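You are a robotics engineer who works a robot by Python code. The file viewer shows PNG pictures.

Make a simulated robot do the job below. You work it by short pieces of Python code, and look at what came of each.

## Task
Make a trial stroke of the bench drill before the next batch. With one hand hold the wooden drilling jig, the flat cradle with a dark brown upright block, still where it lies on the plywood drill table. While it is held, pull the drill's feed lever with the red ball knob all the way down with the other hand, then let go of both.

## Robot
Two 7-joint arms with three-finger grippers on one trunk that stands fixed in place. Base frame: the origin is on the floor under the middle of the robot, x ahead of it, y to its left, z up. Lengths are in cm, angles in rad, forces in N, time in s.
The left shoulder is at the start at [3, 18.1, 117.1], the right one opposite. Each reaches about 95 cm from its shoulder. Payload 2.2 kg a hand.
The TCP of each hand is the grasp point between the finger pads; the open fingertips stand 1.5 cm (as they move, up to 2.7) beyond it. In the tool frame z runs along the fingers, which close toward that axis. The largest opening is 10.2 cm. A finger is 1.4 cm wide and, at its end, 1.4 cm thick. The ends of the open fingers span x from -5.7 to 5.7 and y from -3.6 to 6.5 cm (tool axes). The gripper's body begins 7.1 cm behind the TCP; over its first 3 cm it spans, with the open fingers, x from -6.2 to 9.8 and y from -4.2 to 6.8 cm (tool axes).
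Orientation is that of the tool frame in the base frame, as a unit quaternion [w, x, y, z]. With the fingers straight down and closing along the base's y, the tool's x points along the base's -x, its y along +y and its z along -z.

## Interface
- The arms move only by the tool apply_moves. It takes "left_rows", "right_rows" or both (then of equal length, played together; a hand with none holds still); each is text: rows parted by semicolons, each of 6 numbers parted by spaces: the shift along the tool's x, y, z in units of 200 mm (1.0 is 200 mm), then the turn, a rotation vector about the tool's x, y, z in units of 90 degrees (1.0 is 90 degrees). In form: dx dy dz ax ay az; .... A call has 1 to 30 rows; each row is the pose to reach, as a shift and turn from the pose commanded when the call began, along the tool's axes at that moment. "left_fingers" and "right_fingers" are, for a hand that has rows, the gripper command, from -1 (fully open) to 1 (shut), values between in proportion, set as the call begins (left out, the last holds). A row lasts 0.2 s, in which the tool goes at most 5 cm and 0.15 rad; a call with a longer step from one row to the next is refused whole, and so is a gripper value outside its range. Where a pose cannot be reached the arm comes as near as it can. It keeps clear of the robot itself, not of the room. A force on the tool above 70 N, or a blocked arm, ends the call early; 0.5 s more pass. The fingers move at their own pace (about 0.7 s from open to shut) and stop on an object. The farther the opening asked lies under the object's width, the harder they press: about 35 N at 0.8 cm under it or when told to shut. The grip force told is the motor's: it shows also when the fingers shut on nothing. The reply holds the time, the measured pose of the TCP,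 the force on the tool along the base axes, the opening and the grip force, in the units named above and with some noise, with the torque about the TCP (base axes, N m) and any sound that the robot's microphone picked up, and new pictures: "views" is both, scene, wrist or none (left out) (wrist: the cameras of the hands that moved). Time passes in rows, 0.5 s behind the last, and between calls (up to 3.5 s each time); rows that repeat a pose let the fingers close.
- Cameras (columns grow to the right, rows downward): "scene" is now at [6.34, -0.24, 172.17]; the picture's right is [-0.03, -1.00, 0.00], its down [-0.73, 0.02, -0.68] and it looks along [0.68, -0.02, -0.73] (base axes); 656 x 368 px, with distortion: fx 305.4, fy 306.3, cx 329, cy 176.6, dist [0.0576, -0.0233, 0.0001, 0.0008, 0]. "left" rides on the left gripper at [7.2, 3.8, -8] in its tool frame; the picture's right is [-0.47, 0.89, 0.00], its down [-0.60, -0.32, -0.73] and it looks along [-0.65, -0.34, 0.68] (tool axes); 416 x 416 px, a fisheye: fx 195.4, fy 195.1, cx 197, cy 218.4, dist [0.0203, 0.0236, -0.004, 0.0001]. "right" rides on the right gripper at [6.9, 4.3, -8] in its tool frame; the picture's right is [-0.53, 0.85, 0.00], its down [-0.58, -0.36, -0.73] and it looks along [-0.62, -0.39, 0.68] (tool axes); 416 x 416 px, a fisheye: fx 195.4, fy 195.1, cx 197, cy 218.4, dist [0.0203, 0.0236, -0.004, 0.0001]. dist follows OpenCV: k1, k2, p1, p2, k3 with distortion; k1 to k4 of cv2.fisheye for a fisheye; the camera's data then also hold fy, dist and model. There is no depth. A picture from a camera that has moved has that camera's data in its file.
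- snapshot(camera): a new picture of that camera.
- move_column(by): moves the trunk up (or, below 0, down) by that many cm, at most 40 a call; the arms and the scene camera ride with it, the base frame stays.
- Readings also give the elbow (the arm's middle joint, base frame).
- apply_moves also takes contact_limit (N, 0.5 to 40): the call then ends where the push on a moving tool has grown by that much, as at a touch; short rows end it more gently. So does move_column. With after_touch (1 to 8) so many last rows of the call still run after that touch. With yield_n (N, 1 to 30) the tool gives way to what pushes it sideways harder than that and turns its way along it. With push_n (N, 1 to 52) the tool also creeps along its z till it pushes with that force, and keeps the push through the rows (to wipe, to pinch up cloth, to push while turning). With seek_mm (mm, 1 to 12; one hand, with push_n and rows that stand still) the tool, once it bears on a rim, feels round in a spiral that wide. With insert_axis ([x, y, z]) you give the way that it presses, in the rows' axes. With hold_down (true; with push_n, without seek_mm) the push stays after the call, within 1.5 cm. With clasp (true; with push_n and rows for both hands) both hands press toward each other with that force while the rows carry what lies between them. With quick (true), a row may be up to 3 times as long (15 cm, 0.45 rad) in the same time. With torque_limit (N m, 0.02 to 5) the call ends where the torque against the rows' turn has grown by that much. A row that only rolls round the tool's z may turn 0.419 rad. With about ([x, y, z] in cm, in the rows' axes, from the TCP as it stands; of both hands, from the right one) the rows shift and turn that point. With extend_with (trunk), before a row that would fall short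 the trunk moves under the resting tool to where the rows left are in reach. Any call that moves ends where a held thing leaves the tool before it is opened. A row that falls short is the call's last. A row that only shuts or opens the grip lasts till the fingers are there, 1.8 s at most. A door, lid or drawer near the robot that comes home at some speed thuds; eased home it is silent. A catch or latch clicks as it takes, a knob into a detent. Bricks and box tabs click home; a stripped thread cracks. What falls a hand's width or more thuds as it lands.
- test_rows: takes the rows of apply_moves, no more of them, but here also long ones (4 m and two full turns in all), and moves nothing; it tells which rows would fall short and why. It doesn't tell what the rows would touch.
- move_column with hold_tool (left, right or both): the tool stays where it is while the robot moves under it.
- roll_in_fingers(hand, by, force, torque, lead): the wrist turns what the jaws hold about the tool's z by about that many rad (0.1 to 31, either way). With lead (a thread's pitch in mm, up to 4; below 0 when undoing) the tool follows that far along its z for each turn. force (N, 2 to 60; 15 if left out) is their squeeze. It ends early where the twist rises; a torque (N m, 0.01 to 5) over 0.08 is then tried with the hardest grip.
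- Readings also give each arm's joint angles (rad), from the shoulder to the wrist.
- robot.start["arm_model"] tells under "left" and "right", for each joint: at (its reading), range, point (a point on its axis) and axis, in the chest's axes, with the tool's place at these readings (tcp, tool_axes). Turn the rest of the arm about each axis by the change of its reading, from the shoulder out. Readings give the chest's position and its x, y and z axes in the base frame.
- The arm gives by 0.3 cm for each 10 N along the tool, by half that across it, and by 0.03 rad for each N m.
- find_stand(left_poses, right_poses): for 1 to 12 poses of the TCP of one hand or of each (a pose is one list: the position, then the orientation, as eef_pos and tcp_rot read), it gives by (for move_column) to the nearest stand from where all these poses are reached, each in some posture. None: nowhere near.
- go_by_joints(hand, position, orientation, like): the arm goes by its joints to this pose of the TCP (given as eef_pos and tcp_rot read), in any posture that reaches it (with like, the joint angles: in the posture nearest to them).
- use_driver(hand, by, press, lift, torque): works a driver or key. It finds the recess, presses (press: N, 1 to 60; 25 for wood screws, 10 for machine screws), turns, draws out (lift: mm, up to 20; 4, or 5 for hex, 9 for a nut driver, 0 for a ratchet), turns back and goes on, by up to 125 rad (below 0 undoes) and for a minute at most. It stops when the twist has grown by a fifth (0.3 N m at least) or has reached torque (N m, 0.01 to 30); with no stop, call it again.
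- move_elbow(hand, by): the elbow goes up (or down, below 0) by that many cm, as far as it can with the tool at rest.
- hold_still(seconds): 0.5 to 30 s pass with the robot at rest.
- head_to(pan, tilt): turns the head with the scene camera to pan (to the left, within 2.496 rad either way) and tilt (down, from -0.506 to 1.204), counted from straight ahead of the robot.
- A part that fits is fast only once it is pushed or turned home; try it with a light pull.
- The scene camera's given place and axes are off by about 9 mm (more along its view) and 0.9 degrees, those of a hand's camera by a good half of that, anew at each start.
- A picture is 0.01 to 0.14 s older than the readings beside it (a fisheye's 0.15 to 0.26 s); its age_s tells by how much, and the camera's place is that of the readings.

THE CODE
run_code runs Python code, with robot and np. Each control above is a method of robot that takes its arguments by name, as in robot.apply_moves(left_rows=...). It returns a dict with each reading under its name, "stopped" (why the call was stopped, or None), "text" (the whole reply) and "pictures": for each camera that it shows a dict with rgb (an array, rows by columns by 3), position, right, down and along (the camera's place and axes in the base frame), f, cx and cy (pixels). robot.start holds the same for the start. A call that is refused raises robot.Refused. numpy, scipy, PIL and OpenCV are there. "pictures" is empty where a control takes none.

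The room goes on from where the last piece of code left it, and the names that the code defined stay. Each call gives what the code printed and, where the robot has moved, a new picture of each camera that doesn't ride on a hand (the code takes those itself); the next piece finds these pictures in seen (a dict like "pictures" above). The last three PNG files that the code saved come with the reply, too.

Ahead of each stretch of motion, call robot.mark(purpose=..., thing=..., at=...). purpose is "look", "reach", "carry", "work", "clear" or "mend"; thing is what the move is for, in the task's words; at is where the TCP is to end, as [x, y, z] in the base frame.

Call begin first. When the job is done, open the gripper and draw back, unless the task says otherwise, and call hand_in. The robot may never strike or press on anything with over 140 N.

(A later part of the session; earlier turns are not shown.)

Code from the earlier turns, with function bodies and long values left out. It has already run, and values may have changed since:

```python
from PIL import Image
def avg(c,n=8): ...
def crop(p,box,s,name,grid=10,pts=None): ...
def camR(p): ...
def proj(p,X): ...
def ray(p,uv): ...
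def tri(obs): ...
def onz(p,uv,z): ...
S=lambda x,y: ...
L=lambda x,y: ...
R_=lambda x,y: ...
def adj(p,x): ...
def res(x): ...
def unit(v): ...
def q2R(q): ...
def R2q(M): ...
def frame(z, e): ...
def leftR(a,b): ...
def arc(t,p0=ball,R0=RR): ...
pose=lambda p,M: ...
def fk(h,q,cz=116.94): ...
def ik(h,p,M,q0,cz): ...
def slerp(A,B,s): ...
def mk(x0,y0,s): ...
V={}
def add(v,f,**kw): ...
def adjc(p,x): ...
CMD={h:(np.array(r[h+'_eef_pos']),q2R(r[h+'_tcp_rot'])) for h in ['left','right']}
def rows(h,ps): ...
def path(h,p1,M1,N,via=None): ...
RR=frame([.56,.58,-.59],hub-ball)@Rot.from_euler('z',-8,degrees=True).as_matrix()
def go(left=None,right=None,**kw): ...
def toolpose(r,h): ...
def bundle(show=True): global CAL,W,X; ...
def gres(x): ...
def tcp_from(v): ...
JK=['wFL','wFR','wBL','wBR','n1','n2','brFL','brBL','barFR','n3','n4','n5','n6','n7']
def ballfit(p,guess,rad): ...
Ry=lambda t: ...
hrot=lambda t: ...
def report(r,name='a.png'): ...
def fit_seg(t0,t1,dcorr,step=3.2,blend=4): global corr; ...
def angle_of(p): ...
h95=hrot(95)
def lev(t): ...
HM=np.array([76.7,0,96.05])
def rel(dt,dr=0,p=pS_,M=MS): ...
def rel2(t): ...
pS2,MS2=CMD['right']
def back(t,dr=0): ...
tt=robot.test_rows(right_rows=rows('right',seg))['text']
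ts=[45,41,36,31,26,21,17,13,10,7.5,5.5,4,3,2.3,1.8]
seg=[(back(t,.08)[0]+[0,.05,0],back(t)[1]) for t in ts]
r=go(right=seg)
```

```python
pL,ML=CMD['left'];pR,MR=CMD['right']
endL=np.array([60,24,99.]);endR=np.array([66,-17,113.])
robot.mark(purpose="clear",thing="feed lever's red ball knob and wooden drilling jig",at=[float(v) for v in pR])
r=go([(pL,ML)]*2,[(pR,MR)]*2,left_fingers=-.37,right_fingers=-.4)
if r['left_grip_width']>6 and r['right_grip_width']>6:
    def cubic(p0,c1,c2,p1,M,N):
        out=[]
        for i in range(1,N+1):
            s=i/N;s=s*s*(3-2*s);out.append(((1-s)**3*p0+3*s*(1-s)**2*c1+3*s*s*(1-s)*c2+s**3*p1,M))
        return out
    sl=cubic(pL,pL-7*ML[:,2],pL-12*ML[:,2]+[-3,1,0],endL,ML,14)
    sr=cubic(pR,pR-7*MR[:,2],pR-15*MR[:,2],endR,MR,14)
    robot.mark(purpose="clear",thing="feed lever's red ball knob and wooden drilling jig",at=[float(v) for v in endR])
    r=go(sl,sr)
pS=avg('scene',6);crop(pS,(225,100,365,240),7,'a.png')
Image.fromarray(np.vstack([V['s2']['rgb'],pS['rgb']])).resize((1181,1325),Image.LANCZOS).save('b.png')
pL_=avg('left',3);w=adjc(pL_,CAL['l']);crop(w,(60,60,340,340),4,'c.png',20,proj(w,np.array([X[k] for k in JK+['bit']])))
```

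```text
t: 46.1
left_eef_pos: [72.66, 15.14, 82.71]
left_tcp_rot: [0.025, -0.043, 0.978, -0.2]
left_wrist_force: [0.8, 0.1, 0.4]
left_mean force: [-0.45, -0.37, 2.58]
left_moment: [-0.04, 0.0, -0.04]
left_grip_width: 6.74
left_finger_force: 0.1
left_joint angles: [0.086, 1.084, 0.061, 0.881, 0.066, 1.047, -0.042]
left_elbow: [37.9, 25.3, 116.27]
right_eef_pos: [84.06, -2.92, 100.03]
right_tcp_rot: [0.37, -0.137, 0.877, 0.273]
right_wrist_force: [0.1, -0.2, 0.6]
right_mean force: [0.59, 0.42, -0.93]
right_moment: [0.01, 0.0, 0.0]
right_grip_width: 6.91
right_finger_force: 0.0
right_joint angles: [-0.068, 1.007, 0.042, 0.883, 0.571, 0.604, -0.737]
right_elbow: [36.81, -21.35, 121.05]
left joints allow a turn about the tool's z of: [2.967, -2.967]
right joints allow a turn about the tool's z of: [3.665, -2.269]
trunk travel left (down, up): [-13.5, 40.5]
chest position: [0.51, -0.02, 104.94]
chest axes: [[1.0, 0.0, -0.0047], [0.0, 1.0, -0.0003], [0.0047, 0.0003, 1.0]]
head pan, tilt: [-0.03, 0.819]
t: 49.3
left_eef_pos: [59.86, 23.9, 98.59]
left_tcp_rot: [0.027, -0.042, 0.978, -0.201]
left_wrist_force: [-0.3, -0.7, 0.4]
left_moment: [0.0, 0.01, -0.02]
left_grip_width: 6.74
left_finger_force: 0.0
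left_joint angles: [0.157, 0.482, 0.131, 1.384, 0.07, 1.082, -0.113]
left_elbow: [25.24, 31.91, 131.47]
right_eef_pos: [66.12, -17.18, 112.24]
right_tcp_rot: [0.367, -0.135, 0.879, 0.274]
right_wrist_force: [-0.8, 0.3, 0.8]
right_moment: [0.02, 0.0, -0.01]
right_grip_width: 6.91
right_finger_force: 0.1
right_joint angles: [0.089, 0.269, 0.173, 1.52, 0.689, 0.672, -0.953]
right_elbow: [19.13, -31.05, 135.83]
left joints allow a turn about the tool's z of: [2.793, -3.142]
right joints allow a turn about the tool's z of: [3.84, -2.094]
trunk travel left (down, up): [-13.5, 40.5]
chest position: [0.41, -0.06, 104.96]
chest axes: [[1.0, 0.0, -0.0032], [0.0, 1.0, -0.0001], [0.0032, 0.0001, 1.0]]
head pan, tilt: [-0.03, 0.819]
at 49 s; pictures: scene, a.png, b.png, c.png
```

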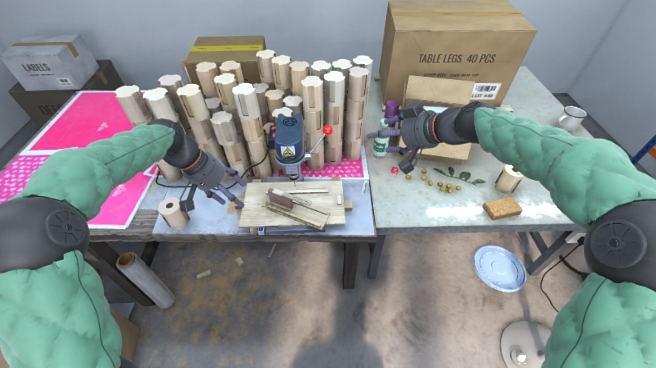

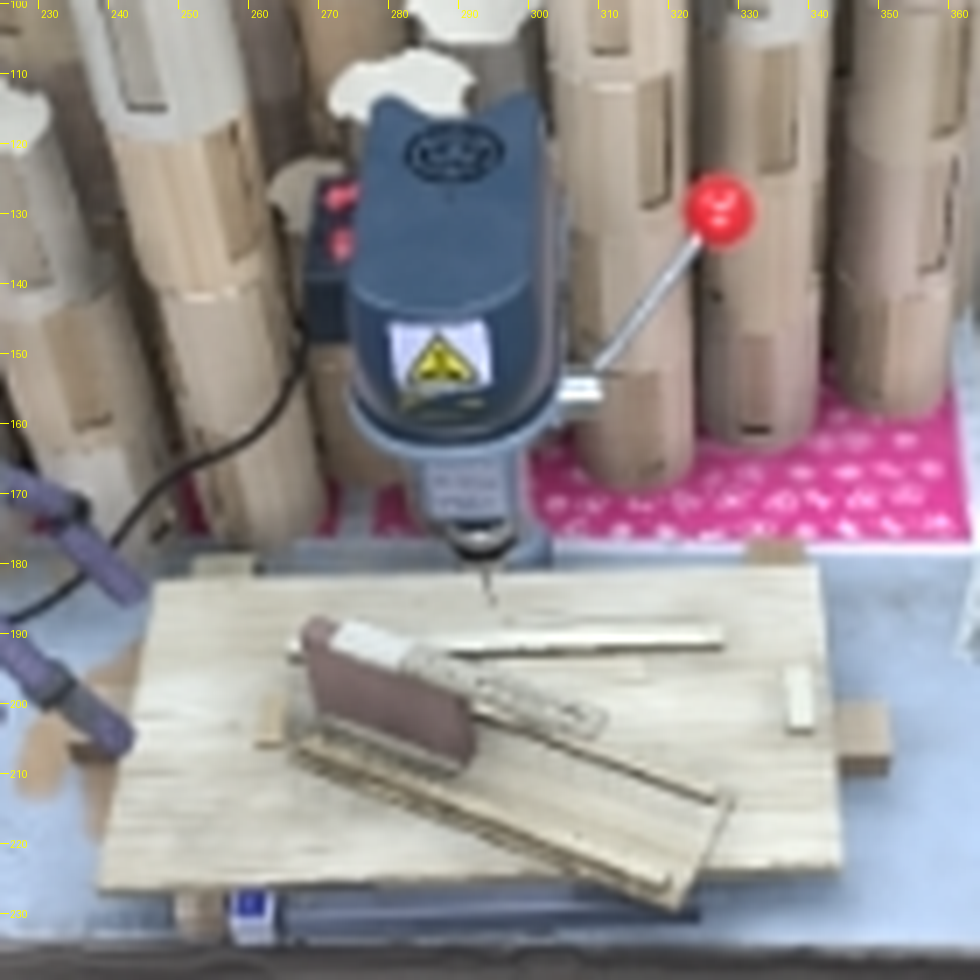

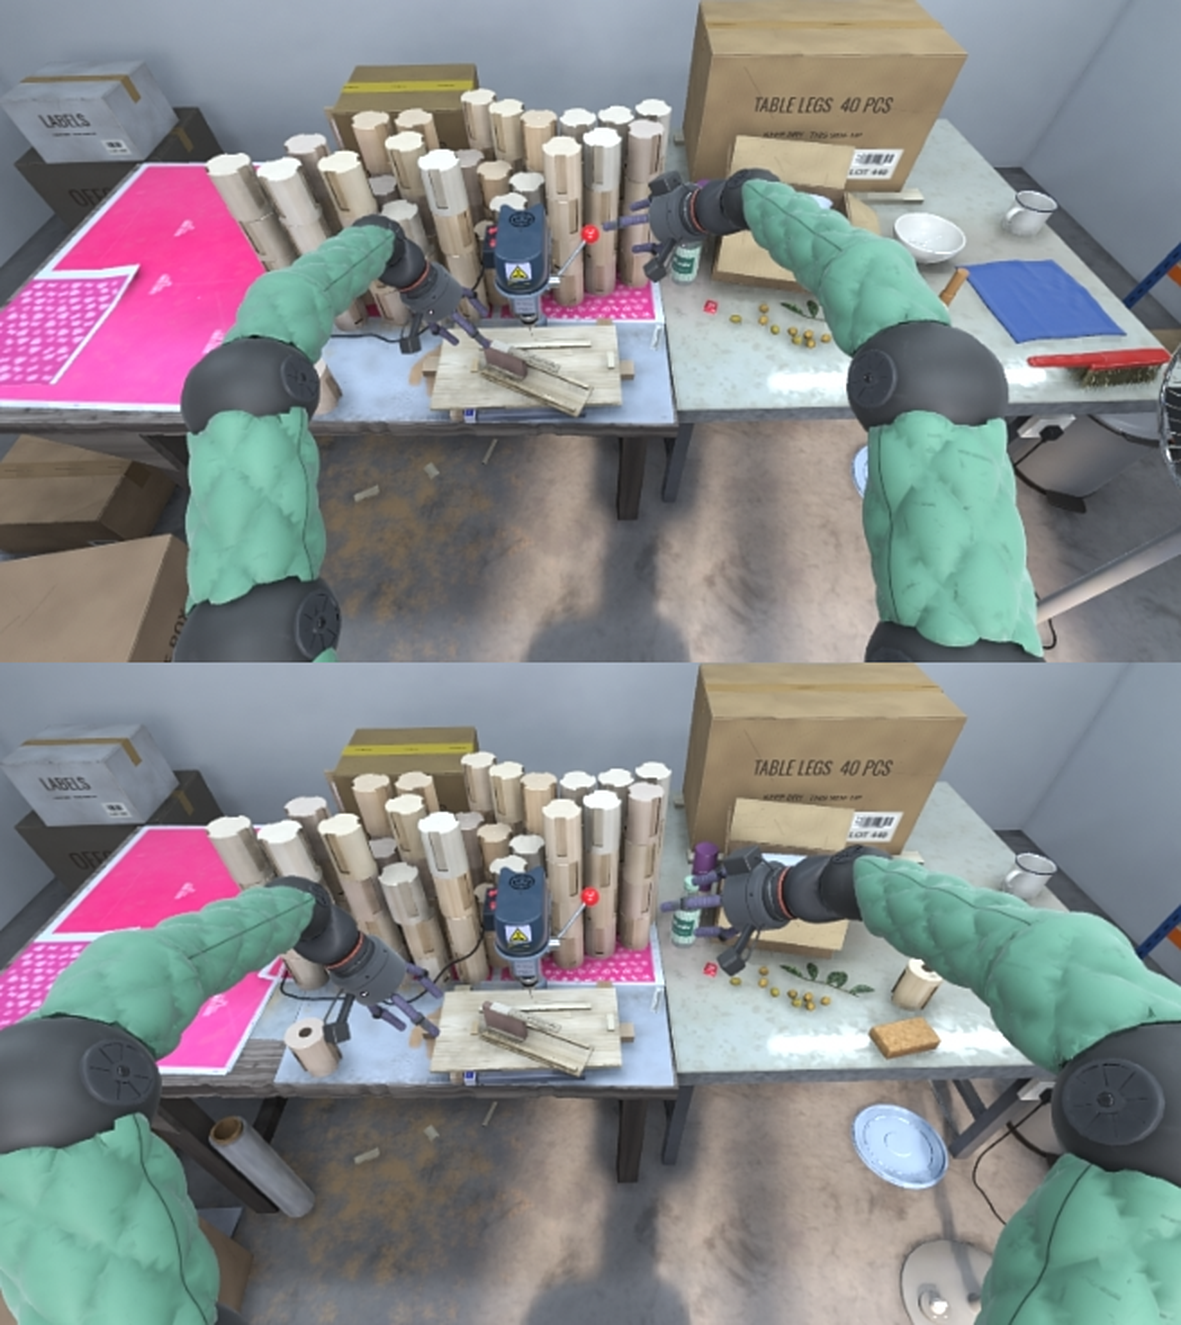

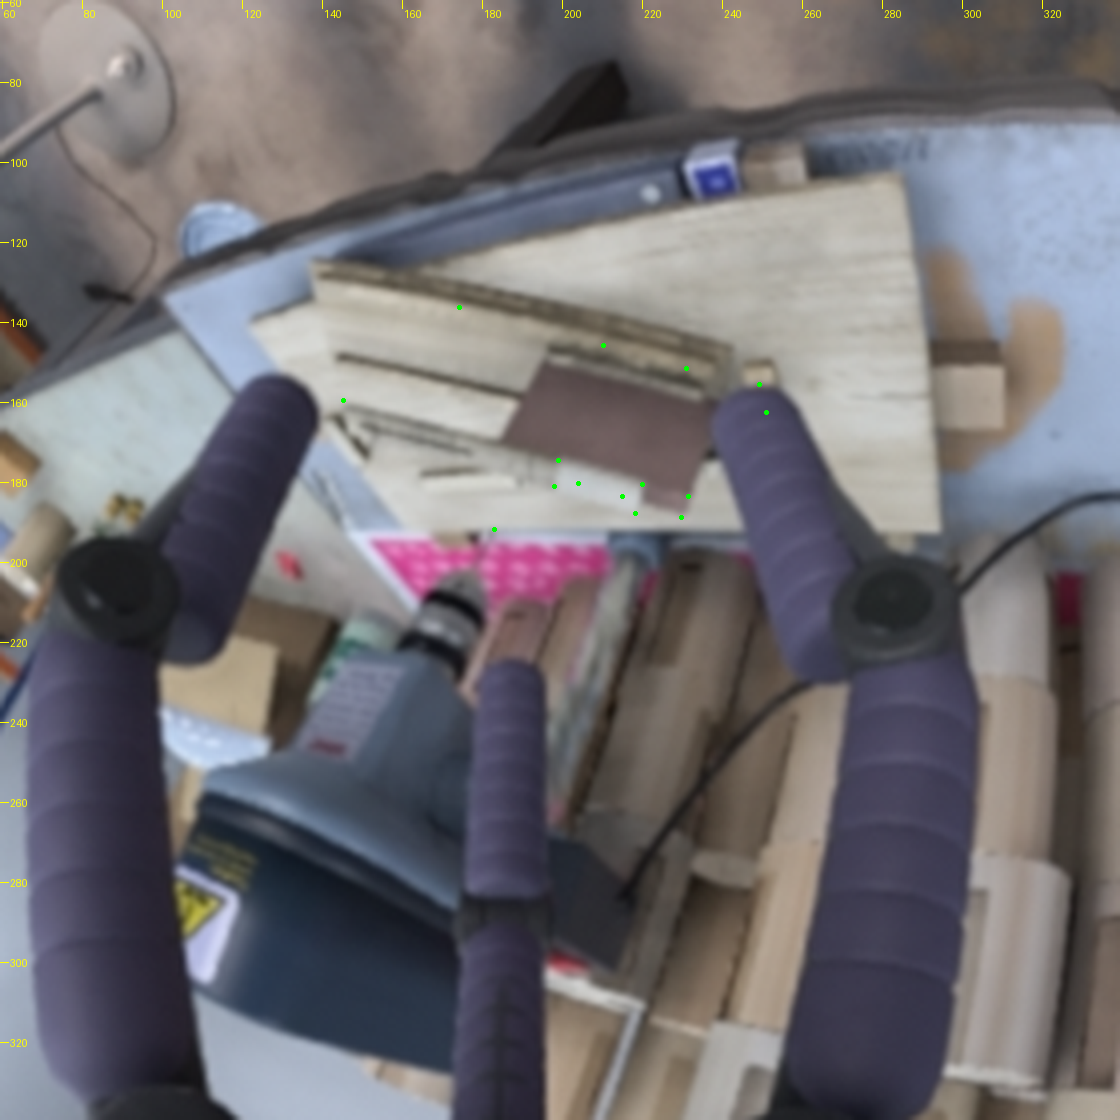

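Request:
hand_in()

```text
Handed in.
```

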